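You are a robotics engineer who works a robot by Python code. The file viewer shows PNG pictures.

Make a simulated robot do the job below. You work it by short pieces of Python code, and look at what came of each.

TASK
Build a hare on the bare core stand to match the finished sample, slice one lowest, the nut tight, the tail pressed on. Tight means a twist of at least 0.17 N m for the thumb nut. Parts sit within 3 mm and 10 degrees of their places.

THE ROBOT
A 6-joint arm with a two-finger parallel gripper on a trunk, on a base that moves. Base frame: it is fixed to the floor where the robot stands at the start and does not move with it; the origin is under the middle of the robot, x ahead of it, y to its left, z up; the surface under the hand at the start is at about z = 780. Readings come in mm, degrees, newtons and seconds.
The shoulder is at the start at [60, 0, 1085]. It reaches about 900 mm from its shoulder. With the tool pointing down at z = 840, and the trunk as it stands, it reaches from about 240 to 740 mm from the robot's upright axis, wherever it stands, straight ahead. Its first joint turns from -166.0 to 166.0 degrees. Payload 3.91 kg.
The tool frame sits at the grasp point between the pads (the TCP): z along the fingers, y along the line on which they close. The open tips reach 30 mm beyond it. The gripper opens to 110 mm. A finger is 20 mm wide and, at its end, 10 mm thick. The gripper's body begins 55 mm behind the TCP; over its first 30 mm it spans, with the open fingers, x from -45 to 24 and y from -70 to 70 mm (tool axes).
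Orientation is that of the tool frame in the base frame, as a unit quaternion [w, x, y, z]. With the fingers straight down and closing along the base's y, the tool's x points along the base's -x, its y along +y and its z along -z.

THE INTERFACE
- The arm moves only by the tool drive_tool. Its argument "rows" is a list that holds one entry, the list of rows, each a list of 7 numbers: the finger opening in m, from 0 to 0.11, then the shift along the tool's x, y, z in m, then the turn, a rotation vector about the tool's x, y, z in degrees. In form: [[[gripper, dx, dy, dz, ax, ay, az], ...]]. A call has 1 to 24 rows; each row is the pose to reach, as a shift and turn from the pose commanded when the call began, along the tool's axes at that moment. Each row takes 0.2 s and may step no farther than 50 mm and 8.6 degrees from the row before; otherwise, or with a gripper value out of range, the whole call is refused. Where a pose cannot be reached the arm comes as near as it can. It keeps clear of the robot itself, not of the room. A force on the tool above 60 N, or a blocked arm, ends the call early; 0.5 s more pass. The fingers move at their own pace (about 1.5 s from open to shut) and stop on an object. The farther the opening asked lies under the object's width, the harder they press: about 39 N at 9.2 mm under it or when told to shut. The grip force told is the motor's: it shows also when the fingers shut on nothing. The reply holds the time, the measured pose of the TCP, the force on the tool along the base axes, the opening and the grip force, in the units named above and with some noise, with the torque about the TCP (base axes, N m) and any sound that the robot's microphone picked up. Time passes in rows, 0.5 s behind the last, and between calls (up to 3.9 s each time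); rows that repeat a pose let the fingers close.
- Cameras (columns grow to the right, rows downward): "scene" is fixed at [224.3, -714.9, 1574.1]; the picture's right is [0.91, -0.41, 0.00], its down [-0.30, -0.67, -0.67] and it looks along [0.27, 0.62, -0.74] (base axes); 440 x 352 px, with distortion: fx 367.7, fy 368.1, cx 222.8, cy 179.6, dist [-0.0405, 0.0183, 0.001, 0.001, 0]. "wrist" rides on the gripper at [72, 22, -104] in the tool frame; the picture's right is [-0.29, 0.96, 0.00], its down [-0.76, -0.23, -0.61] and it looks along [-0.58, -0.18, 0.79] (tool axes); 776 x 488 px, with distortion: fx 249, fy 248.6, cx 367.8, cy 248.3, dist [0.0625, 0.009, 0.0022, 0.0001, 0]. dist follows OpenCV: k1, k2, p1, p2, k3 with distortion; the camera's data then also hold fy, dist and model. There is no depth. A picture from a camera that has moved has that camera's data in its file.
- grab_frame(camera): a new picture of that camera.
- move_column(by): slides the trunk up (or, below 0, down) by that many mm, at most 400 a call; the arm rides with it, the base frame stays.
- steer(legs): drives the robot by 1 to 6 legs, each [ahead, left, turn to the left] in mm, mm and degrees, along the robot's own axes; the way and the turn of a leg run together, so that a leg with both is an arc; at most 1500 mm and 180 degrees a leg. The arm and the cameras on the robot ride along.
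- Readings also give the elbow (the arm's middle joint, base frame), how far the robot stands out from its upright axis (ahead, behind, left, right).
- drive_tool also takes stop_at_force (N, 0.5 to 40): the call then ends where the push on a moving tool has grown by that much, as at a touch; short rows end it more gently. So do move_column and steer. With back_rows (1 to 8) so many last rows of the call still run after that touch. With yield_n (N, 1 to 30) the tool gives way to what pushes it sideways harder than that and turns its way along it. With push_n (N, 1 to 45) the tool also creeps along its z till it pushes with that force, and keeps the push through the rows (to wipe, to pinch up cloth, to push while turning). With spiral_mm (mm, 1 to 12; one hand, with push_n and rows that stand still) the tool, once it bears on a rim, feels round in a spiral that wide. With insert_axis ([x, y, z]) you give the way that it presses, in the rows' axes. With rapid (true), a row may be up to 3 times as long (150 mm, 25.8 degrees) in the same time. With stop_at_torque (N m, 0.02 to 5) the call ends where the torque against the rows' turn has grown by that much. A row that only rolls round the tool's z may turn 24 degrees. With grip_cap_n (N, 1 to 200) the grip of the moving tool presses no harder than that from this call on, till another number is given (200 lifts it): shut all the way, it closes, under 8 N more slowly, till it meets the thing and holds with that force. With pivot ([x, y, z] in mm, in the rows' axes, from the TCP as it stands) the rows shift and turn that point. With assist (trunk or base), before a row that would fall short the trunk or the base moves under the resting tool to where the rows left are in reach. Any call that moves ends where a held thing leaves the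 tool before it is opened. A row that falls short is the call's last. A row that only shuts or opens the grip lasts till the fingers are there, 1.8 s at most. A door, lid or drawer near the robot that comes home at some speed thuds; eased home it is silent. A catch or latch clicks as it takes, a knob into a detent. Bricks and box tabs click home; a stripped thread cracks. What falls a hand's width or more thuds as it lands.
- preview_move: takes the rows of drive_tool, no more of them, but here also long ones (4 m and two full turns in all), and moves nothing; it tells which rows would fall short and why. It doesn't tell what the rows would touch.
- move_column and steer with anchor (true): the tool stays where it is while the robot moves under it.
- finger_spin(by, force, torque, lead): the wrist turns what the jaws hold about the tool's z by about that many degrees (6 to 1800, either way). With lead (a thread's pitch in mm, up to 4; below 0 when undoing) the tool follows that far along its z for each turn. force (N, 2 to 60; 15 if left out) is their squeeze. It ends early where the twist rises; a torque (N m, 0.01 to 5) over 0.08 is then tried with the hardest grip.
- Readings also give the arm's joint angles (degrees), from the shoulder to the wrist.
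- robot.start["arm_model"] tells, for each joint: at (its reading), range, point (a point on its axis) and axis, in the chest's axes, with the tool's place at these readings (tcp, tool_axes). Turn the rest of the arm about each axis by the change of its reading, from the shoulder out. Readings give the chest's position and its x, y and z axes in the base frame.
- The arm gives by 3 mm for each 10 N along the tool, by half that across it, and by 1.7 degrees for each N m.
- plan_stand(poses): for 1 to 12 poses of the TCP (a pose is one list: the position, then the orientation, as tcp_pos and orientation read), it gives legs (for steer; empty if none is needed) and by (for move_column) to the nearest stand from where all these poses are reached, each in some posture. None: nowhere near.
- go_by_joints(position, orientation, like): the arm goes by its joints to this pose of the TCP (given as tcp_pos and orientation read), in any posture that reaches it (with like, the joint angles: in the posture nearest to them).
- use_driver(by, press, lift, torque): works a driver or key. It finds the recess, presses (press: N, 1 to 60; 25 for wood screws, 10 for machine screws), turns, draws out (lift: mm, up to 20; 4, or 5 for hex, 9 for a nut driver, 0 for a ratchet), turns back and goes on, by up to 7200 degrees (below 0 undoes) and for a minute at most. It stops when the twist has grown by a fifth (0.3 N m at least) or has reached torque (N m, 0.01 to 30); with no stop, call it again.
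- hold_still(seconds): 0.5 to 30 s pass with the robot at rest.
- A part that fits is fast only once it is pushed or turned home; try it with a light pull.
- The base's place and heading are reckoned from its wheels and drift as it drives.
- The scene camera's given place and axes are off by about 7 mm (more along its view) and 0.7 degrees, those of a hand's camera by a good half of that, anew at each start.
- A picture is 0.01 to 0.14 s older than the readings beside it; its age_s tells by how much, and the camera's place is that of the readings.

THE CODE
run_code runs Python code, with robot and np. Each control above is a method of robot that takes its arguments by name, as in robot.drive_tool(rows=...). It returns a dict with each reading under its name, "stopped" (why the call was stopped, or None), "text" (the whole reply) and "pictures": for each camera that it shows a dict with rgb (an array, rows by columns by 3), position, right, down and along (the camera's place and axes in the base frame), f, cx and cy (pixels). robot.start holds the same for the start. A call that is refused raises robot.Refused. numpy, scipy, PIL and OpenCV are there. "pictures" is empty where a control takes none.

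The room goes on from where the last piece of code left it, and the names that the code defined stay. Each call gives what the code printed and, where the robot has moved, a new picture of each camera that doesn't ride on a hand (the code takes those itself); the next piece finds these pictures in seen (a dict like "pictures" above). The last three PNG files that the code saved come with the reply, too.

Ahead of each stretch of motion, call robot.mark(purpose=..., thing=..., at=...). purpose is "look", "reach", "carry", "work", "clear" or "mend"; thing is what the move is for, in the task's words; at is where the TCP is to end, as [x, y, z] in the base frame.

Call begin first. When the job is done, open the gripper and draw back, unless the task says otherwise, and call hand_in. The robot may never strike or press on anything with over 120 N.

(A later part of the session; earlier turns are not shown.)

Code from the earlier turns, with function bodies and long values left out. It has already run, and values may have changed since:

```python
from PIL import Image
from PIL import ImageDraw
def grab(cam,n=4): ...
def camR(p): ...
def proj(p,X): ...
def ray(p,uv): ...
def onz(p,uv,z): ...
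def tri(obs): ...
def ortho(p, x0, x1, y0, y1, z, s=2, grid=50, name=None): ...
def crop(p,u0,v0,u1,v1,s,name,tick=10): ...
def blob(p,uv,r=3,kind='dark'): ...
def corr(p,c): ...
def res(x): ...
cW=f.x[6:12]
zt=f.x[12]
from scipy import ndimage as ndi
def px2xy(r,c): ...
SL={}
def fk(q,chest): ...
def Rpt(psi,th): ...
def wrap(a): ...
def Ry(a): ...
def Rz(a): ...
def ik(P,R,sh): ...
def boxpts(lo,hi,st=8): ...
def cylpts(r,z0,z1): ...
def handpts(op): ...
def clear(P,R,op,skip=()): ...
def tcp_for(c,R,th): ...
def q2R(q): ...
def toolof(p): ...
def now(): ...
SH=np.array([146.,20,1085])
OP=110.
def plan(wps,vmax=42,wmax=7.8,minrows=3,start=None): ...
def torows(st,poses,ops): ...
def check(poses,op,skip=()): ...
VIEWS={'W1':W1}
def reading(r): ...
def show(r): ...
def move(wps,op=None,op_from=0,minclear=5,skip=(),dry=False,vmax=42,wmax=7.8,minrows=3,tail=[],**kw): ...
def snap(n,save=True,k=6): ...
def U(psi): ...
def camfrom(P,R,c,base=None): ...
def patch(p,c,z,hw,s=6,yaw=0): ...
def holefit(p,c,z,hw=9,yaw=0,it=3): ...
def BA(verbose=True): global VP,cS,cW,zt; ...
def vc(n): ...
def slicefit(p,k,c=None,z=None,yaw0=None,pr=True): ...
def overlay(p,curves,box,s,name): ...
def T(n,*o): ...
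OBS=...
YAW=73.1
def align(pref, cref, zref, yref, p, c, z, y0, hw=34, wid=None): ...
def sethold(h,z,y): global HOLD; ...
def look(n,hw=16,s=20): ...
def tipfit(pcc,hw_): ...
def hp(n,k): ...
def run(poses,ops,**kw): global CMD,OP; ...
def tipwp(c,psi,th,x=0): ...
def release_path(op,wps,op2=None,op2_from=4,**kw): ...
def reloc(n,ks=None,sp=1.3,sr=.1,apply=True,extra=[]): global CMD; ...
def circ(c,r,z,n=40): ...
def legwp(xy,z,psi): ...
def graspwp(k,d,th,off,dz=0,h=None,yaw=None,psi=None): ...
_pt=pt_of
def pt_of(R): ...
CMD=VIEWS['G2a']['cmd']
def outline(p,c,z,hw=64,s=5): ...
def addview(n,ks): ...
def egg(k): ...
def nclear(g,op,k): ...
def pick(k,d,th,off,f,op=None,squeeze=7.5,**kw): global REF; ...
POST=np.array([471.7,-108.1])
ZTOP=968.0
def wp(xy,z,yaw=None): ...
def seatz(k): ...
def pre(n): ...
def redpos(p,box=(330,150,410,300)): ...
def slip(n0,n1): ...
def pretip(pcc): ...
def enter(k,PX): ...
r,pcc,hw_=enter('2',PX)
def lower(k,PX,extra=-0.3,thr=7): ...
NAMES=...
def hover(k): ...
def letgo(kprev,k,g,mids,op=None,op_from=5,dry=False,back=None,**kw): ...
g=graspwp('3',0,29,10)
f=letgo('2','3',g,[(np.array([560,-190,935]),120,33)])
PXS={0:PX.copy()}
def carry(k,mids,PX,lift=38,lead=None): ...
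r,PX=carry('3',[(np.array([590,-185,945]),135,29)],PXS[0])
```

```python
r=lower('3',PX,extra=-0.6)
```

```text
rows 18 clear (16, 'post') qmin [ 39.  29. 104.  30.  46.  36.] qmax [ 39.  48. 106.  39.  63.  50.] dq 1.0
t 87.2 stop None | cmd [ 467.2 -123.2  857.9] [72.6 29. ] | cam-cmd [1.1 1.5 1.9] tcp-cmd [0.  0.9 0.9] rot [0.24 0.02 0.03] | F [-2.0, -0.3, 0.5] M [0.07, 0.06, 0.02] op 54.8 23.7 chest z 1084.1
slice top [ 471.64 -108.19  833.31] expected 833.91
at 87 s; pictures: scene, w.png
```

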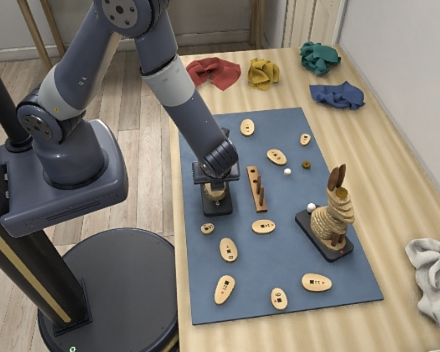

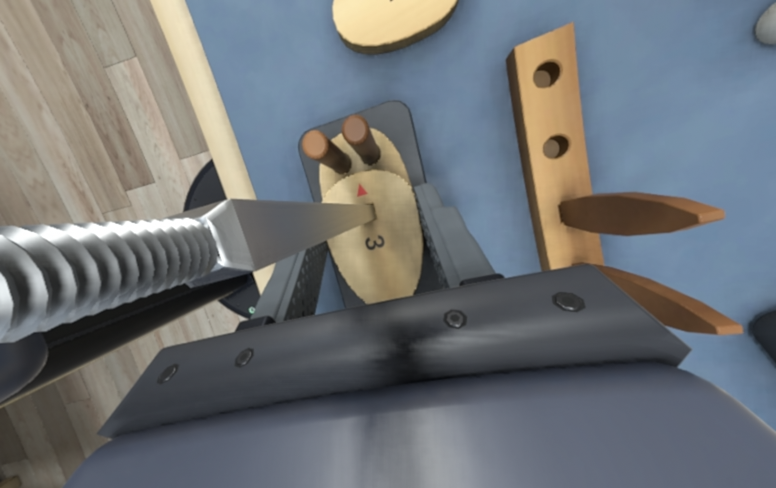

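```python
g=graspwp('4',180,34,0)
f=letgo('3','4',g,[(np.array([545,-140,935]),110,30),(np.array([580,-60,905]),150,33)])
```

```text
rows 17 clear (20, 'post') qmin [ 5. 41. 68.  3. 47.  4.] qmax [ 45.  63. 105.  37.  86.  40.] dq 6.0
grasp clear (50, 'legF') (9, '5') [ 5. 68. 67.  3. 79.  4.]
rows 17 clear (20, 'post') qmin [ 5. 41. 68.  3. 47.  4.] qmax [ 45.  63. 105.  37.  86.  40.] dq 6.0
t 87.7 stop None | cmd [ 467.2 -123.2  857.9] [72.6 29. ] | cam-cmd [2.5 0.7 1.2] tcp-cmd [ 0.2  0.8 -0.8] rot [0.24 0.08 0.05] | F [-0.3, 0.4, -0.2] M [-0.03, -0.02, -0.01] op 68.6 0.0 chest z 1084.1
   > mean force: [-0.58, 0.59, 0.73]
rows 17 clear (20, 'post') qmin [ 5. 41. 68.  3. 47.  4.] qmax [ 45.  63. 105.  37.  86.  40.] dq 6.0
t 91.4 stop None | cmd [574.3  -9.1 862.3] [168.9  34. ] | cam-cmd [1.6 2.2 0.9] tcp-cmd [ 1.2  0.6 -0.8] rot [0.04 0.07 0.12] | F [0.5, -0.5, 0.6] M [-0.01, -0.02, 0.0] op 68.6 0.0 chest z 1083.9
slice 4 hole [563.83  -7.82] side 8.58 yaw -10.23 centroid along -13.5 across 0.14 front 24.0 rear -54.8 left 27.1 right -26.8 widest at -2.2
map diff [-2.1 -0.4] yaw diff 0.9
at 91 s; pictures: scene, a.png
```

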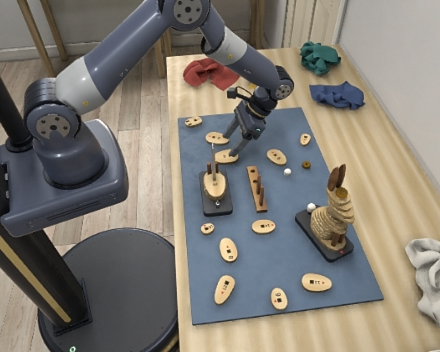

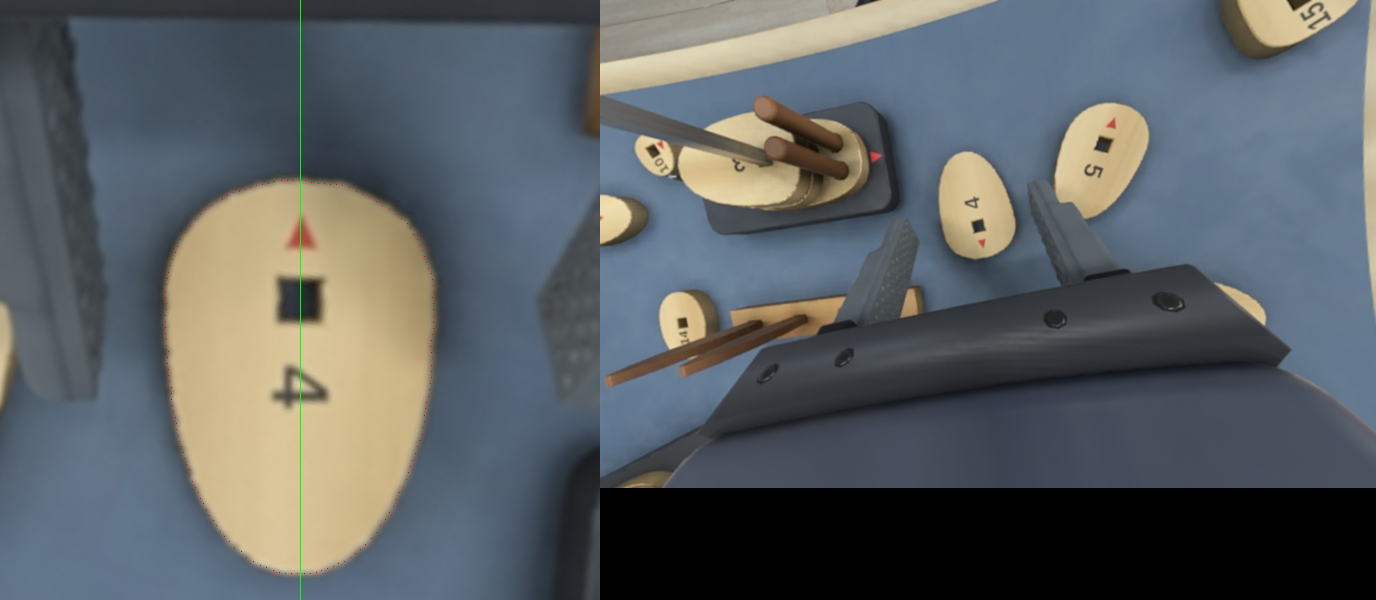

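```python
def seetip(pcc,PX):
    im,X=patch(pcc,PX,ZTOP,4.6,12,YAW); B=im[...,2]-0.8*np.clip(im[...,0]-im[...,2],0,None)
    m=B>max(165,0.5*(B.max()+110)); lab,n=ndi.label(m)
    if n==0: print('tip not seen'); return None
    mm=lab==lab[np.unravel_index(ndi.gaussian_filter(B,8).argmax(),B.shape)]
    t=X[mm].mean(0)[:2]; dia=2*np.sqrt(mm.sum()/144/np.pi); print('tip through hole',t.round(2),'dia %.1f'%dia)
    return t if 2.8<dia<5.2 else None
def carry(k,mids,PX,lift=38,lead=None):
    robot.mark(purpose='carry',thing='slice '+NAMES[k],at=wp(PX,seatz(k))[0].round().tolist())
    ps,th=pt_of(CMD[1]); e=wp(PX,ZTOP+14)
    prev=mids[-1][0] if mids else CMD[0]; u=(prev-e[0])*[1,1,0]; u/=np.linalg.norm(u)
    L=lead or 45
    w=[(CMD[0]+[0,0,lift],ps,th)]+mids+[(e[0]+u*L+[0,0,12],e[1]+np.clip(((mids[-1][1] if mids else ps)-e[1])*.15,-12,12),th),(e[0]+u*6+[0,0,6],e[1],th),e]
    st,poses=plan(w,start=CMD)
    s_=SL[k]; t=np.linspace(0,2*np.pi,80); worst=(1e9,'')
    for P,R in [(a[0]+(b[0]-a[0])*x,b[1]) for a,b in zip(poses,poses[1:]) for x in (0,.33,.66)]:
        h=P+R@HOLD['hT']; y=pt_of(R)[0]-HOLD['dpsi']
        E=np.concatenate([h+f_*(np.cos(t)*np.where(np.cos(t)>0,s_['front'],s_['rear']))[:,None]*U(y)+f_*(np.sin(t)*s_['w']/2)[:,None]*U(y+90)-[0,0,10] for f_ in (1.05,.7,.35)])
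        for n,(x,y_,r_,z) in OBS.items():
            dr=np.hypot(E[:,0]-x,E[:,1]-y_)-r_; dz=E[:,2]-z; dd=np.where((dr>0)&(dz>0),np.hypot(dr,dz),np.maximum(dr,dz)).min()
            if dd<worst[0]: worst=(round(dd,1),n)
    print('held clearance',worst); assert worst[0]>=3
    move(w)
    p=snap('P%sa'%k,False); s_=slip('G%sb'%k,'P%sa'%k); assert np.abs(s_).max()<.7
    t=seetip(camfrom(*CMD,cW,p),PX)
    if t is not None: PX=t
    r=move([wp(PX,ZTOP+12),wp(PX,ZTOP+0.3)],vmax=6,stop_at_force=4,minclear=0)
    pcc,hw_=look('P%sb'%k); t,hc=tipfit(pcc,hw_)
    h=hw_[:2]+s_[0]*U(YAW)[:2]+s_[1]*U(YAW+90)[:2]; d=t-h; print('correction front,left',np.round([d@U(YAW)[:2],d@U(YAW+90)[:2]],2),'->',(hw_[:2]+d).round(2))
    return r,hw_[:2]+d
r=pick('4',180,34,0,f)
r,PX=carry('4',[(np.array([555,-12,950]),200,34)],np.array([471.2,-108.2]),lead=65)
```

```text
neighbour (9, '5')
rows 5 clear (48, 'legF') qmin [ 5. 64. 67.  3. 79.  4.] qmax [ 5. 68. 68.  3. 82.  4.] dq 2.0
t 93.8 stop None | cmd [572.2  -9.3 820.3] [169.8  34. ] | cam-cmd [2.1 1.9 1.7] tcp-cmd [0.9 1.7 0.3] rot [-0.2  -0.09  0.06] | F [-0.3, 0.3, -0.1] M [0.02, 0.01, 0.02] op 53.1 23.2 chest z 1083.9
held: hole [563.84  -8.05] [563.8  -8. ] moved [ 0.01 -0.23] yaw -10.60 (-0.38) e 0.052
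{'hT': array([-6.39724819, -0.22402104, 24.5747094 ]), 'dpsi': np.float64(180.37652588625653), 'th': np.float64(34.00000000000001)}
held clearance (np.float64(6.5), 'post')
rows 16 clear (22, 'post') qmin [ -5.  26.  68. -37.  63. -53.] qmax [  5.  67. 107.   3.  87.   4.] dq 6.0
t 97.5 stop None | cmd [ 473.4 -100.  1006. ] [253.5  34. ] | cam-cmd [0.2 2.4 2. ] tcp-cmd [-0.7  0.8  0. ] rot [ 0.01 -0.27 -0.33] | F [-0.5, 0.8, -1.2] M [-0.01, -0.02, -0.03] op 53.1 23.6 chest z 1084.9
arrow [12.61 -0.35] slip [0.01 0.02]
tip through hole [ 472.34 -108.47] dia 4.0
rows 5 clear (21, 'post') qmin [  2.  26. 106. -38.  61. -53.] qmax [  2.  28. 107. -37.  63. -51.] dq 1.0
t 99.1 stop None | cmd [ 474.5 -100.3  992.3] [253.5  34. ] | cam-cmd [0.1 1.2 1.7] tcp-cmd [ 0.1  0.3 -1.1] rot [ 0.01 -0.25 -0.35] | F [0.5, 0.1, -0.2] M [0.0, -0.01, 0.02] op 53.1 23.9 chest z 1084.9
tip dia 4.2 tip-hole front,left [-0.37  0.51] hole shift [ 0.04 -0.06] tip at [ 471.83 -108.65]
correction front,left [-0.33  0.42] -> [ 471.84 -108.66]
at 99 s; pictures: scene, a.png
```

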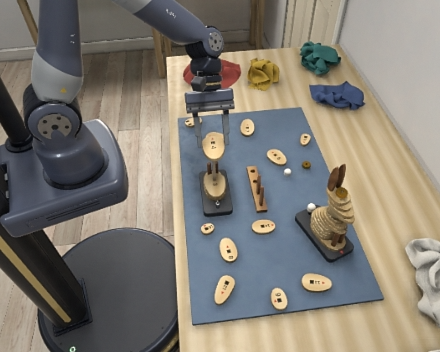

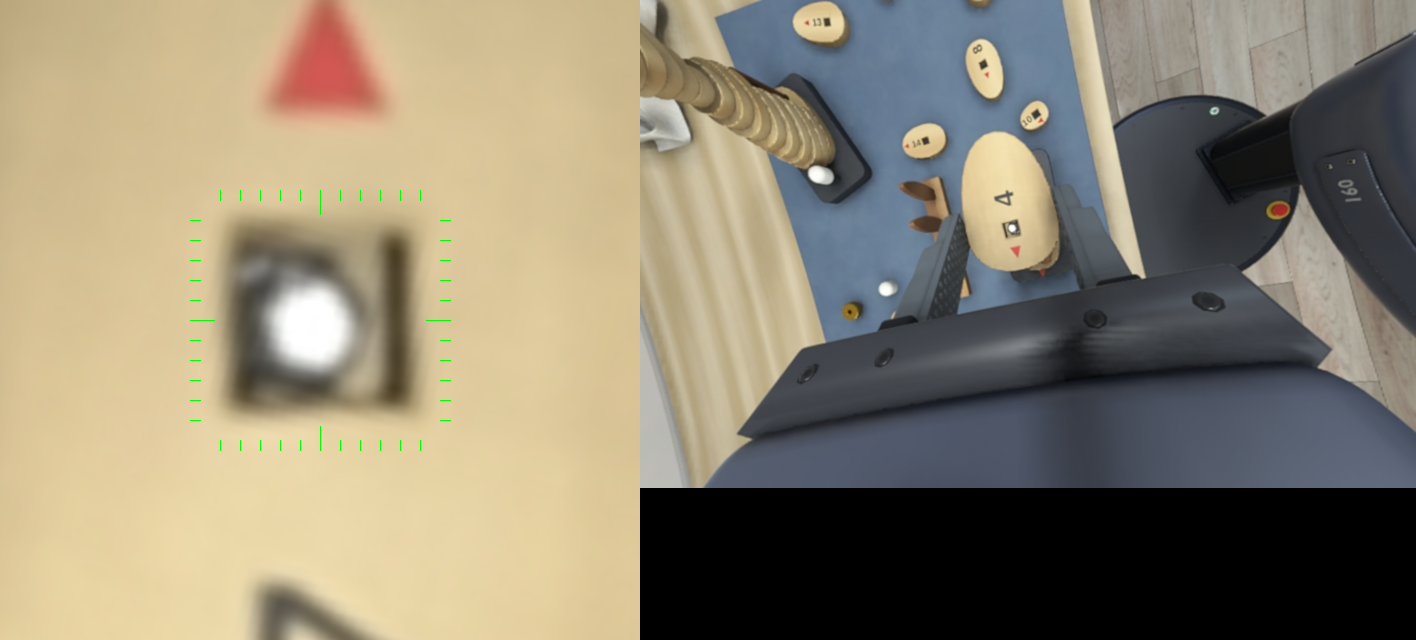

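```python
CUT=305
def pt_of(R):
    ps,th=_pt(R); return (ps-360 if ps>CUT else ps),th
r=lower('4',PX,extra=-0.9)
assert r['stopped'] is None and r['ft_force'][2]<6
CUT=350
g=graspwp('5',180,34,0,psi=316.6)
f=letgo('4','5',g,[(np.array([520,20,900]),285,34)])
```

```text
rows 17 clear (13, 'post') qmin [  2.  28. 107. -48.  46. -51.] qmax [  2.  47. 109. -38.  61. -34.] dq 1.0
t 104.6 stop None | cmd [ 474.  -100.5  866.7] [253.5  34. ] | cam-cmd [0.2 1.7 3.3] tcp-cmd [1.2 0.2 1.5] rot [-0.05  0.01  0.13] | F [-1.3, 0.9, 0.6] M [-0.03, 0.06, -0.02] op 53.1 23.6 chest z 1085.0
slice top [ 471.84 -108.66  842.76] expected 843.66
rows 13 clear (20, 'post') qmin [-26.  40. 105. -75.  33. -45.] qmax [  1.  48. 109. -39.  56. -35.] dq 5.0
grasp clear (120, 'legN') (55, '7') [-26.  55. 108. -83.  32. -32.]
rows 13 clear (20, 'post') qmin [-26.  40. 105. -75.  33. -45.] qmax [  1.  48. 109. -39.  56. -35.] dq 5.0
t 105.2 stop None | cmd [ 474.  -100.5  866.7] [253.5  34. ] | cam-cmd [1.6 2.6 1.4] tcp-cmd [-1.2  0.7  0.4] rot [-0.1  -0.04  0.21] | F [0.1, 0.0, -0.4] M [-0.01, 0.01, -0.02] op 65.8 0.2 chest z 1084.9
   > mean force: [-0.38, 0.09, 0.03]
rows 13 clear (20, 'post') qmin [-26.  40. 105. -75.  33. -45.] qmax [  1.  48. 109. -39.  56. -35.] dq 5.0
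t 108.8 stop None | cmd [546.8  95.1 862.3] [316.6  34. ] | cam-cmd [2.  2.  0.8] tcp-cmd [ 1.  -1.5  0.6] rot [ 0.11  0.17 -0.04] | F [0.5, -0.6, 0.7] M [-0.02, -0.02, -0.01] op 65.8 0.0 chest z 1084.9
slice 5 hole [551.61  89.58] side 8.60 yaw 136.46 centroid along -10.8 across -0.14 front 24.8 rear -49.8 left 24.9 right -25.1 widest at -3.0
map diff [-1.4  0.3] yaw diff -0.1
at 109 s; pictures: scene, w.png, a.png
```

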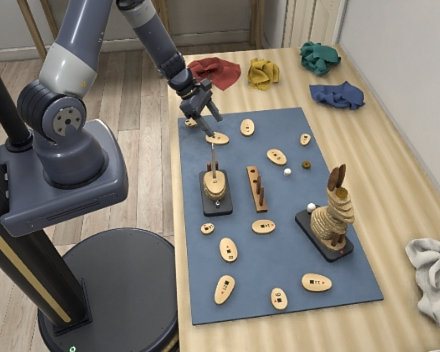

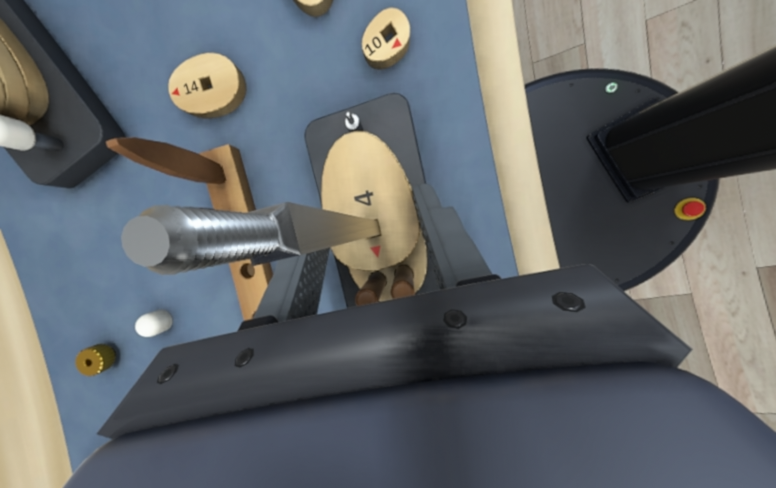

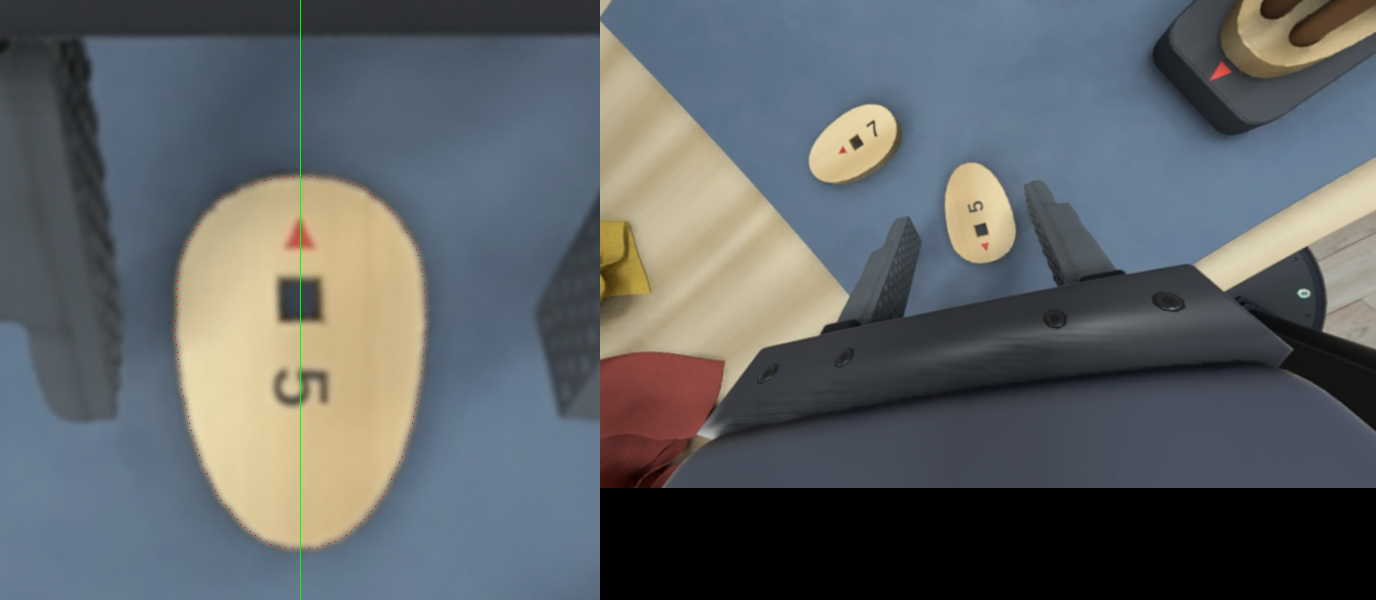

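```python
r=pick('5',180,34,0,f)
r,PX=carry('5',[(np.array([515,25,955]),280,34)],np.array([471.7,-108.5]),lead=65)
```

```text
neighbour (56, '7')
rows 5 clear (120, 'legN') qmin [-26.  48. 108. -83.  32. -41.] qmax [-26.  55. 109. -76.  33. -32.] dq 4.0
t 111.2 stop None | cmd [545.5  95.4 820.3] [316.5  34. ] | cam-cmd [ 1.8 -0.3  1.8] tcp-cmd [ 0.4  0.7 -0.4] rot [-0.01  0.17 -0.01] | F [0.2, 0.5, 0.9] M [0.02, -0.03, -0.03] op 48.6 24.0 chest z 1084.5
held: hole [551.71  89.73] [551.76  89.76] moved [0.11 0.15] yaw 136.46 (-0.00) e 0.054
{'hT': array([-6.38070269, -0.1842146 , 24.58586948]), 'dpsi': np.float64(180.00200409927635), 'th': np.float64(34.00000000000001)}
held clearance (np.float64(6.4), 'post')
rows 13 clear (21, 'post') qmin [-26.  26. 103. -81.  32. -53.] qmax [  2.  53. 110. -34.  68. -35.] dq 11.0
t 115.0 stop None | cmd [ 474.  -100.4 1006. ] [253.1  34. ] | cam-cmd [1.7 1.6 0.9] tcp-cmd [ 0.9 -0.4  0.1] rot [-0.08  0.14  0.13] | F [1.3, -0.2, -1.0] M [0.01, -0.02, 0.0] op 48.6 23.8 chest z 1084.7
arrow [12.47 -0.06] slip [-0.1   0.01]
tip through hole [ 471.41 -108.14] dia 4.0
rows 5 clear (19, 'post') qmin [  2.  26. 106. -38.  61. -53.] qmax [  2.  28. 107. -37.  63. -51.] dq 1.0
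t 116.3 stop None | cmd [ 473.7 -100.   992.3] [253.1  34. ] | cam-cmd [0.9 2.4 0.5] tcp-cmd [-0.2 -0.1 -0.2] rot [-0.06  0.16  0.14] | F [0.5, -0.4, -1.1] M [0.02, 0.0, -0.03] op 48.6 23.9 chest z 1084.7
tip dia 4.4 tip-hole front,left [0.03 0.08] hole shift [-0.02 -0.  ] tip at [ 471.34 -108.1 ]
correction front,left [0.11 0.07] -> [ 471.37 -108.01]
at 116 s; pictures: scene, a.png
```

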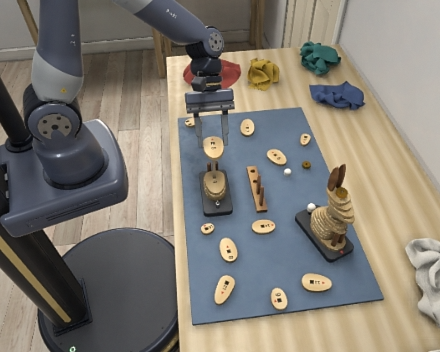

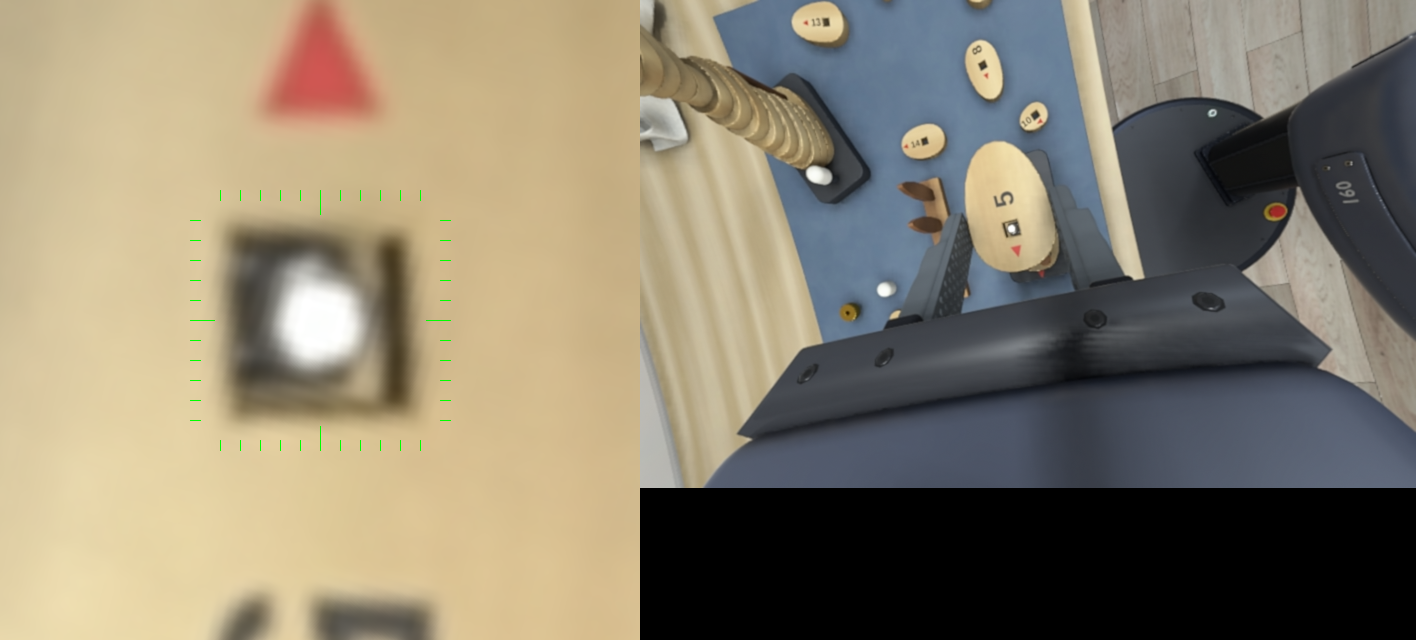

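```python
r=lower('5',PX,extra=-1.4)
assert r['stopped'] is None and r['ft_force'][2]<6
g=graspwp('6',180,34,0)
f=letgo('5','6',g,[(np.array([590,-40,915]),266,34)],back=[(CMD[0]-10*U(253)+[0,0,16],253.1,34),(CMD[0]-38*U(253)+[15,0,50],255,34)])
```

```text
rows 16 clear (14, 'post') qmin [  2.  28. 107. -47.  47. -51.] qmax [  2.  46. 108. -38.  61. -35.] dq 1.0
t 121.9 stop stopped in row 16: the force on the tool changed by as much as was asked; the commanded pose now lies on the row's line, as far along as the tool got | cmd [473.7 -99.9 879. ] [253.1  34. ] | cam-cmd [1.5 0.8 1. ] tcp-cmd [ 1.3 -0.2 -0.4] rot [-0.06  0.16  0.09] | F [-0.1, 0.9, 1.9] M [0.03, -0.03, 0.01] op 48.6 23.4 chest z 1084.7
   > stopped in row 16: the force on the tool changed by as much as was asked; the commanded pose now lies on the row's line, as far along as the tool got
slice top [ 471.37 -108.01  855.05] expected 853.41
Traceback (most recent call last):
  File "code52", line 3, in <module>
    assert r['stopped'] is None and r['ft_force'][2]<6
           ^^^^^^^^^^^^^^^^^^^^^^^^^^^^^^^^^^^^^^^^^^^
AssertionError
at 122 s; pictures: scene, w.png
```

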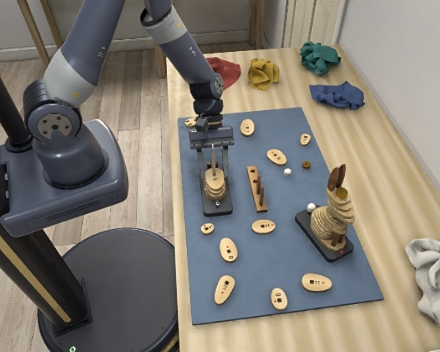

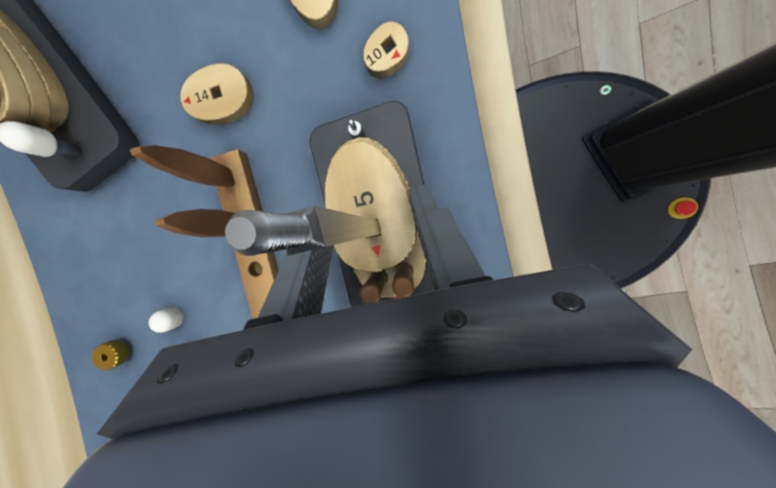

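```python
def zfix(n,ref=None):
    global CMD
    P0=VIEWS[n]['cmd'][0].copy(); reloc(n,sp=1.5,apply=False); d=VP[n][0]-P0; print('zfix',d.round(2))
    return d
zfix('P4c');zfix('P5b');d=zfix('P5c')
```

```text
reloc ['10', '14'] [ 0.31 -0.07  0.96 -0.01  0.    0.02] res 0.1
zfix [ 0.31 -0.07  0.96]
reloc ['8', '10', '14'] [ 0.24  0.1  -0.38  0.    0.02  0.04] res 0.5
zfix [ 0.24  0.1  -0.38]
reloc ['10', '14'] [ 0.63 -0.45 -0.46  0.02  0.04  0.08] res 0.4
zfix [ 0.63 -0.45 -0.46]
at 122 s; pictures: none, as the robot has not moved
```

```python
CMD=(CMD[0]+[0,0,-0.5],CMD[1]); TH=9.9
g=graspwp('6',180,34,0)
f=letgo('5','6',g,[(np.array([590,-40,915]),266,34)],back=[(CMD[0]-10*U(253)+[0,0,16],253.1,34),(CMD[0]-38*U(253)+[15,0,50],255,34)])
```

```text
rows 10 clear (19, 'post') qmin [ -7.  40.  73. -46.  49. -65.] qmax [  1.  61. 108. -39.  58. -37.] dq 6.0
grasp clear (50, 'tail') (55, '11') [ -4.  66.  71. -47.  50. -61.]
rows 10 clear (19, 'post') qmin [ -7.  40.  73. -46.  49. -65.] qmax [  1.  61. 108. -39.  58. -37.] dq 6.0
t 122.6 stop None | cmd [473.7 -99.9 878.5] [253.1  34. ] | cam-cmd [1.4 0.9 1.6] tcp-cmd [ 1.2 -0.1  0.2] rot [-0.07  0.28  0.1 ] | F [-0.3, 0.7, 0.3] M [0.01, 0.02, -0.01] op 61.9 0.0 chest z 1084.7
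   > mean force: [-0.02, 0.09, 0.59]
rows 10 clear (19, 'post') qmin [ -7.  40.  73. -46.  49. -65.] qmax [  1.  61. 108. -39.  58. -37.] dq 6.0
t 125.7 stop None | cmd [688.2 -54.1 862.3] [279.  34.] | cam-cmd [ 1.7 -0.1  0.6] tcp-cmd [ 0.4 -0.2 -0.5] rot [-0.19  0.35 -0.12] | F [-0.3, -0.4, 0.8] M [-0.02, 0.02, 0.01] op 61.9 0.0 chest z 1084.0
slice 6 hole [688.77 -61.53] side 8.77 yaw 98.41 centroid along -7.5 across -0.18 front 26.2 rear -43.3 left 23.0 right -23.3 widest at -1.4
map diff [-0.8  1. ] yaw diff -0.6
at 126 s; pictures: scene, a.png
```

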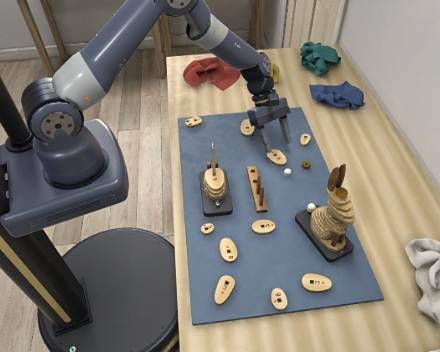

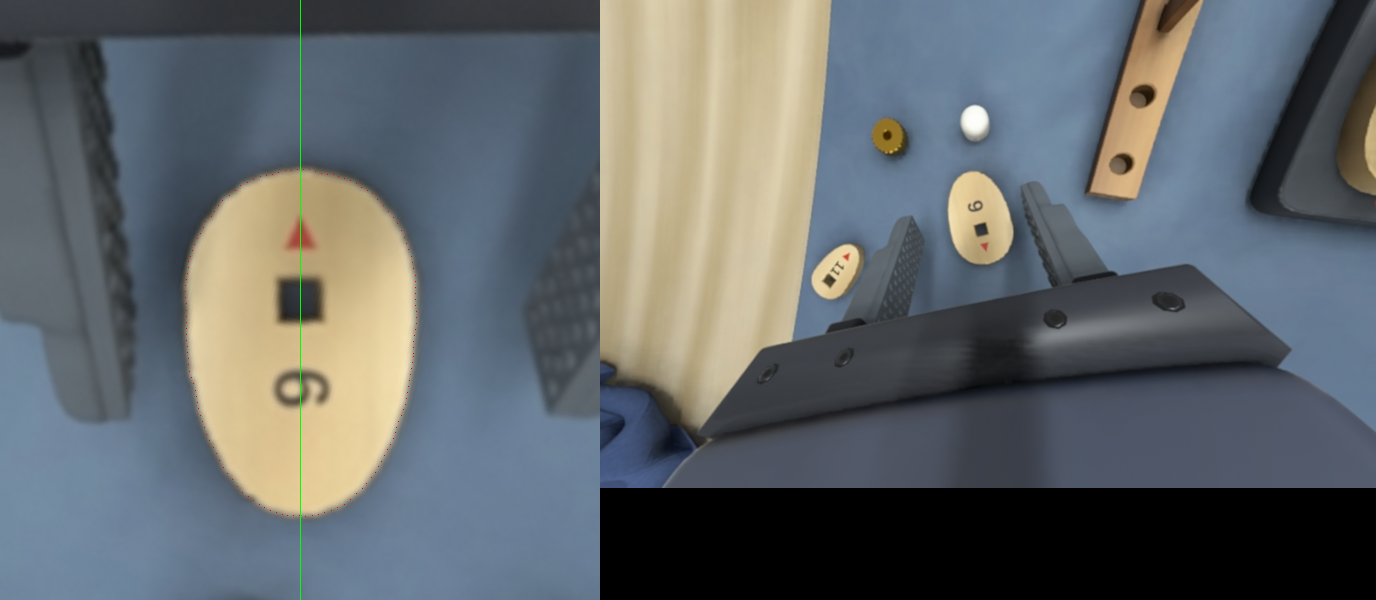

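```python
r=pick('6',180,34,0,f)
r,PX=carry('6',[(np.array([590,-50,960]),265,34)],np.array([471.6,-108.3]),lead=55)
```

```text
neighbour (55, '11')
rows 5 clear (52, 'tail') qmin [ -4.  62.  71. -46.  50. -64.] qmax [ -4.  66.  73. -45.  52. -61.] dq 2.0
t 128.0 stop None | cmd [687.5 -53.1 820.3] [278.4  34. ] | cam-cmd [1.6 1.1 1.1] tcp-cmd [ 0.8 -0.6 -0.9] rot [ 0.06  0.07 -0.14] | F [-0.2, 0.4, -0.2] M [-0.02, -0.02, 0.03] op 44.9 23.0 chest z 1084.0
held: hole [688.99 -61.94] [689.01 -62.  ] moved [ 0.23 -0.41] yaw 98.30 (-0.11) e 0.042
{'hT': array([-5.99537415, -0.16453137, 24.84577686]), 'dpsi': np.float64(180.10833029472508), 'th': np.float64(34.00000000000001)}
held clearance (np.float64(5.6), 'post')
rows 11 clear (19, 'post') qmin [ -5.  26.  72. -46.  51. -64.] qmax [  2.  65. 106. -35.  68. -53.] dq 5.0
t 131.2 stop None | cmd [ 474.   -99.7 1006. ] [253.2  34. ] | cam-cmd [2.3 1.8 1.4] tcp-cmd [ 1.5  1.1 -0.8] rot [ 0.25 -0.08  0.13] | F [0.0, 0.1, -0.1] M [-0.01, -0.03, 0.04] op 44.9 23.4 chest z 1084.2
arrow [12.36 -0.18] slip [ 0.02 -0.01]
tip through hole [ 470.54 -108.47] dia 3.7
rows 5 clear (16, 'post') qmin [  2.  26. 107. -38.  61. -53.] qmax [  2.  28. 107. -37.  63. -51.] dq 1.0
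t 132.5 stop None | cmd [473.  -99.9 992.3] [253.2  34. ] | cam-cmd [1.  1.1 2. ] tcp-cmd [0.3 0.8 0.1] rot [ 0.2  -0.04  0.13] | F [0.3, 0.2, -0.7] M [-0.01, -0.01, -0.01] op 44.9 23.3 chest z 1084.2
tip dia 4.3 tip-hole front,left [ 0.93 -0.49] hole shift [-0.21 -0.12] tip at [ 471.34 -107.97]
correction front,left [ 0.7 -0.6] -> [ 471.32 -107.98]
at 133 s; pictures: scene, a.png
```

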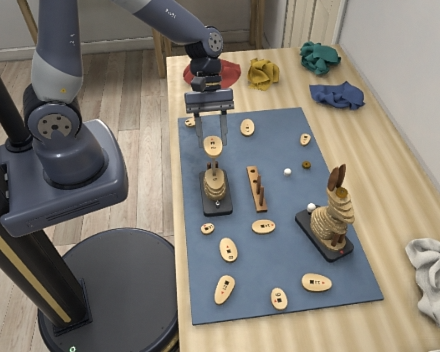

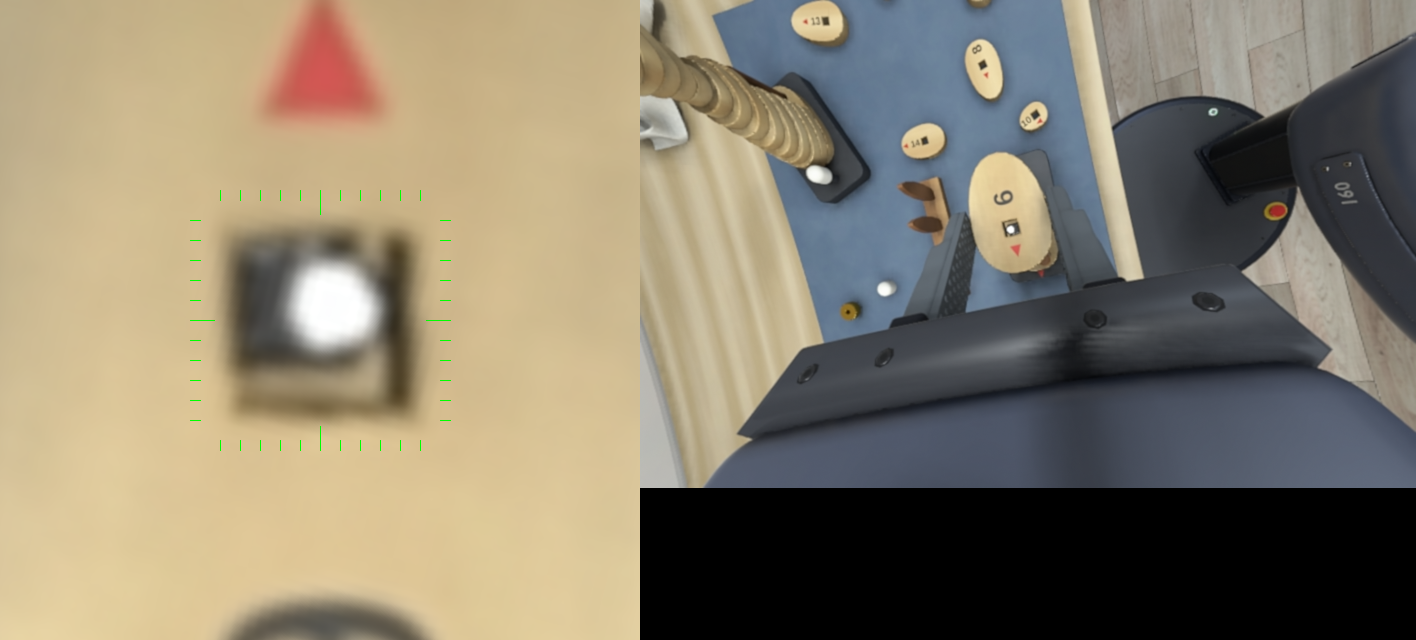

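```python
r=lower('6',PX,extra=-0.6)
zfix('P6c')
```

```text
rows 15 clear (14, 'post') qmin [  2.  28. 107. -46.  48. -51.] qmax [  2.  44. 109. -38.  61. -37.] dq 1.0
t 137.5 stop None | cmd [473.7 -99.4 887.3] [253.2  34. ] | cam-cmd [1.4 1.3 0.1] tcp-cmd [ 0.2 -1.4  0.9] rot [ 0.13 -0.04  0.27] | F [-0.6, -0.3, 1.0] M [-0.03, 0.05, 0.04] op 44.9 22.7 chest z 1084.3
slice top [ 471.32 -107.98  863.31] expected 863.91
reloc ['10', '14'] [ 0.59 -0.33  0.07  0.01  0.03  0.06] res 0.4
zfix [ 0.59 -0.33  0.07]
at 138 s; pictures: scene, w.png
```

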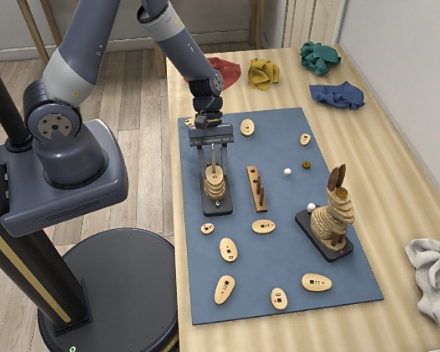

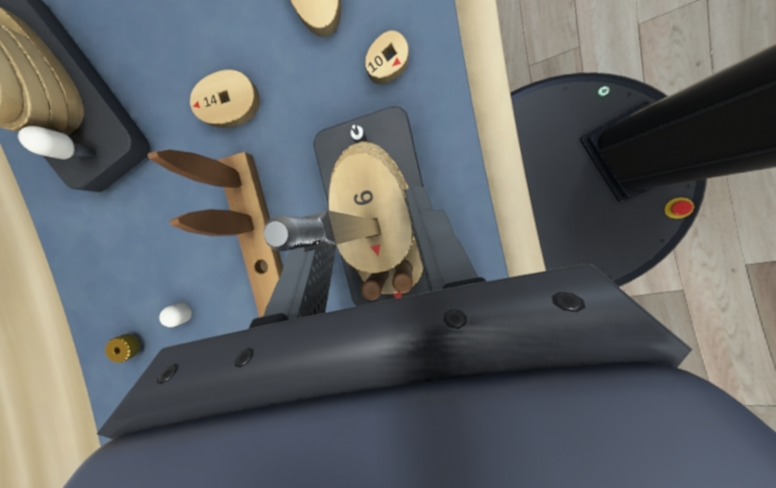

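```python
g=graspwp('7',180,34,0)
f=letgo('6','7',g,[(np.array([590,25,915]),248,34)],back=[(CMD[0]-10*U(253)+[0,0,16],253.1,34),(CMD[0]-42*U(253)+[10,0,42],253,34)])
```

```text
rows 10 clear (20, 'post') qmin [-17.  40.  50. -45.  50. -41.] qmax [  1.  71. 108. -24.  85. -38.] dq 10.0
grasp clear (179, 'tail') (110, '15') [-17.  76.  48. -24.  82. -37.]
rows 10 clear (20, 'post') qmin [-17.  40.  50. -45.  50. -41.] qmax [  1.  71. 108. -24.  85. -38.] dq 10.0
t 138.1 stop None | cmd [473.7 -99.4 887.3] [253.2  34. ] | cam-cmd [0.5 1.1 1.6] tcp-cmd [ 0.2 -0.5  0.9] rot [-0.    0.01 -0.15] | F [-0.6, 0.5, 0.1] M [-0.01, -0.04, -0.02] op 58.7 0.0 chest z 1084.2
   > mean force: [-0.07, -0.26, 0.74]
rows 10 clear (20, 'post') qmin [-17.  40.  50. -45.  50. -41.] qmax [  1.  71. 108. -24.  85. -38.] dq 10.0
t 141.2 stop None | cmd [673.8  92.3 862.3] [242.  34.] | cam-cmd [ 1.1 -0.   1.6] tcp-cmd [ 0.1 -0.8 -1.2] rot [ 0.2  -0.03 -0.  ] | F [0.6, -0.5, 0.6] M [0.03, -0.03, 0.03] op 58.7 0.2 chest z 1084.7
slice 7 hole [669.21  85.62] side 8.59 yaw 61.78 centroid along 3.9 across -0.21 front 44.1 rear -35.0 left 22.0 right -22.4 widest at 0.9
map diff [-0.6  0.8] yaw diff -0.2
at 141 s; pictures: scene, a.png
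```

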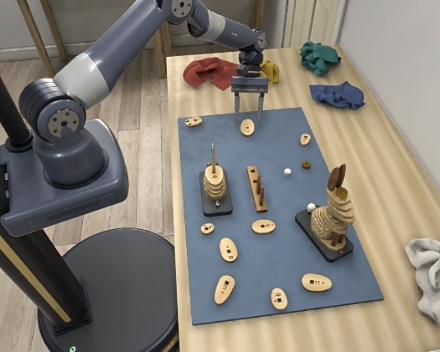

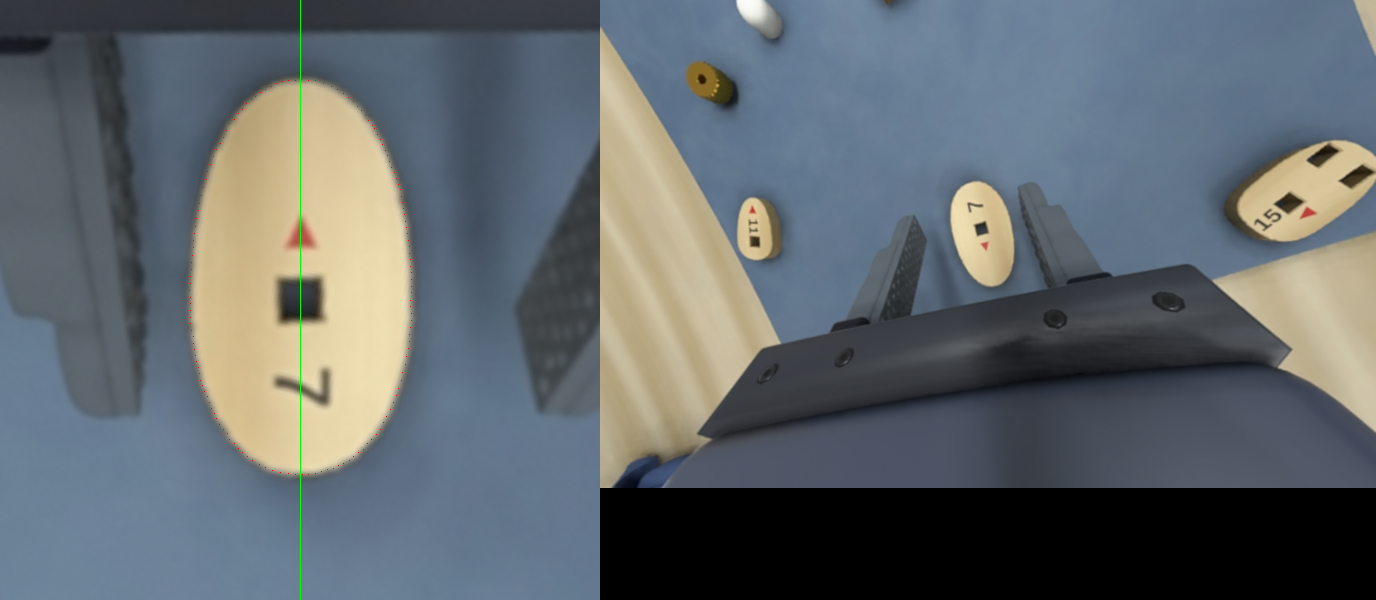

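```python
_seetip=seetip
def seetip(pcc,PX):
    t=_seetip(pcc,PX); return None if t is None else PX+0.6*(t-PX)
r=pick('7',180,34,0,f)
r,PX=carry('7',[(np.array([580,15,960]),248,34)],np.array([471.4,-108.1]),lead=55)
```

```text
neighbour (108, '15')
rows 5 clear (179, 'tail') qmin [-17.  72.  48. -24.  82. -38.] qmax [-17.  76.  50. -24.  84. -36.] dq 2.0
t 143.5 stop None | cmd [673.2  93.1 820.3] [241.8  34. ] | cam-cmd [ 2.2 -0.5  1.3] tcp-cmd [ 0.9 -1.8  0.5] rot [-0.05  0.26 -0.03] | F [-0.3, -0.5, -0.3] M [0.01, 0.01, 0.0] op 42.7 23.2 chest z 1084.7
held: hole [669.6  86.2] [669.59  86.13] moved [0.39 0.58] yaw 62.00 (0.22) e 0.048
{'hT': array([-6.93231535, -0.06886586, 24.21380204]), 'dpsi': np.float64(179.78499752882624), 'th': np.float64(34.00000000000001)}
held clearance (np.float64(5.8), 'post')
rows 12 clear (18, 'post') qmin [-17.  26.  49. -37.  63. -53.] qmax [  2.  74. 106. -23.  85. -37.] dq 9.0
t 146.9 stop None | cmd [ 473.6 -100.6 1006. ] [252.9  34. ] | cam-cmd [1.4 1.9 2.1] tcp-cmd [ 1.3  0.  -1.5] rot [0.16 0.04 0.13] | F [0.3, -0.2, -0.2] M [0.04, 0.0, 0.0] op 42.7 22.7 chest z 1085.4
arrow [12.57 -0.27] slip [-0.01 -0.02]
tip through hole [ 471.32 -108.25] dia 4.1
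rows 5 clear (16, 'post') qmin [  2.  26. 106. -38.  61. -53.] qmax [  2.  28. 107. -37.  63. -51.] dq 1.0
t 148.4 stop None | cmd [ 473.6 -100.7  992.3] [252.9  34. ] | cam-cmd [1.3 1.1 1.1] tcp-cmd [-0.2  0.3 -2.5] rot [0.19 0.01 0.12] | F [0.7, 0.4, -0.9] M [0.01, 0.0, 0.02] op 42.7 23.4 chest z 1085.4
tip dia 4.3 tip-hole front,left [ 0.07 -0.07] hole shift [-0.06 -0.15] tip at [ 471.56 -108.24]
correction front,left [ 0.02 -0.2 ] -> [ 471.54 -108.23]
at 148 s; pictures: scene, a.png
```

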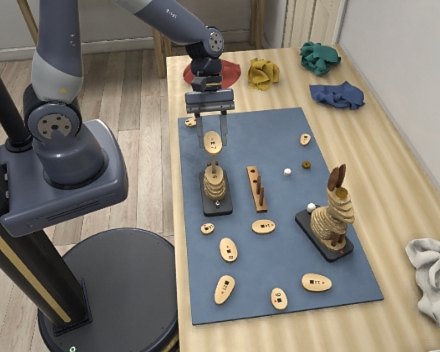

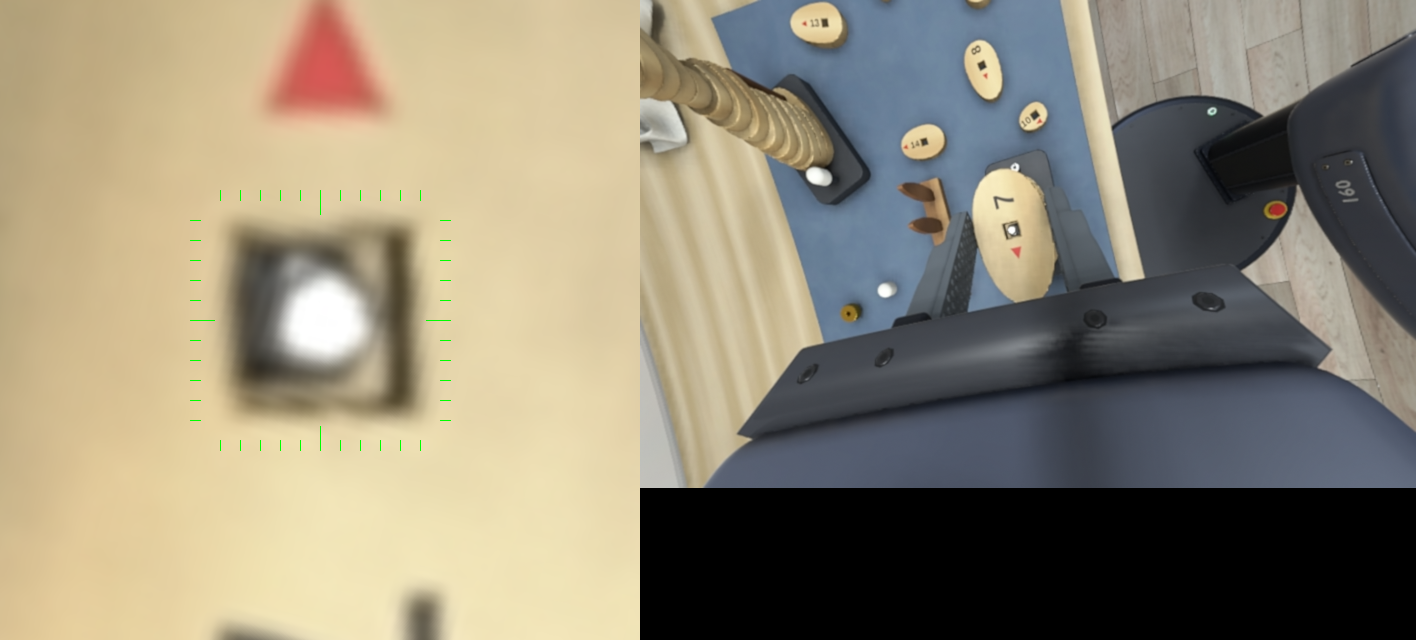

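```python
r=lower('7',PX,extra=-0.5)
SL['1'].update(front=52,rear=50,w=58)
STACK=7
def stackclear(P,R,op,H=None):
    H=(handpts(op)@R.T+P) if H is None else H; d=H[:,:2]-POST; a=d@U(YAW)[:2]; b=d@U(YAW+90)[:2]; best=1e9
    for k in range(1,STACK+1):
        s_=SL[str(k)]; A=np.where(a>0,s_['front'],s_['rear']); q=((np.abs(a)/A)**2.4+(np.abs(b)/(s_['w']/2))**2.4)**(1/2.4)
        dr=np.hypot(a,b)*(1-1/np.maximum(q,1e-6))*.85; dz=np.abs(H[:,2]-(seatz(k)-5))-5
        best=min(best,np.where((dr>0)&(dz>0),np.hypot(dr,dz),np.maximum(dr,dz)).min())
    return best
_check=check
def check(poses,op,skip=()):
    ok,cl=_check(poses,op,skip); sc_=[stackclear(P,R,op) for P,R in poses]; print('  stack clear',np.round(sc_).astype(int).tolist())
    return ok,cl
g=graspwp('8',180,32,0)
ps=pt_of(CMD[1])[0]
back=[(CMD[0]-4*U(ps)+[0,0,30],ps,34),(CMD[0]-4*U(ps)+[0,0,105],ps,34)]
mids=[(np.array([452,-170,1008]),256,33),(np.array([430,-275,945]),260,32)]
letgo('7','8',g,mids,back=back,dry=True)
g0=graspwp('8',0,32,0)
letgo('7','8',g0,[(np.array([400,-90,950]),200,25),(np.array([390,-220,920]),130,28)],dry=True)
```

```text
rows 14 clear (13, 'post') qmin [  2.  28. 107. -45.  50. -51.] qmax [  2.  42. 108. -38.  61. -39.] dq 1.0
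t 152.7 stop None | cmd [ 473.8 -100.8  897.3] [252.9  34. ] | cam-cmd [1.3 1.9 1.8] tcp-cmd [-0.1  0.2  0.5] rot [0.11 0.19 0.09] | F [-1.2, 0.3, 1.9] M [-0.02, 0.11, -0.03] op 42.7 23.1 chest z 1085.5
slice top [ 471.54 -108.23  873.31] expected 873.81
rows 13 clear (15, 'post') qmin [  1.  23. 107. -73.  30. -69.] qmax [ 35.  47. 110. -37.  63. -40.] dq 7.0
  stack clear [6, 30, 67, 100, 104, 111, 116, 121, 115, 96, 83, 75, 72]
grasp clear (29, 'post') (41, '12') [ 35.  54. 106. -82.  29. -39.]
rows 27 clear (-3, 'post') qmin [ -4.  30.  77. -44.  51. -43.] qmax [ 59.  59. 111.  21.  72.  28.] dq 5.0
  stack clear [6, 25, 49, 47, 47, 47, 46, 47, 51, 56, 60, 64, 63, 57, 51, 47, 45, 47, 53, 58, 62, 68, 76, 88, 99, 106, 108]
grasp clear (109, 'stud') (43, '14') [59. 64. 75. 21. 68. 27.]
at 153 s; pictures: scene, w.png
```

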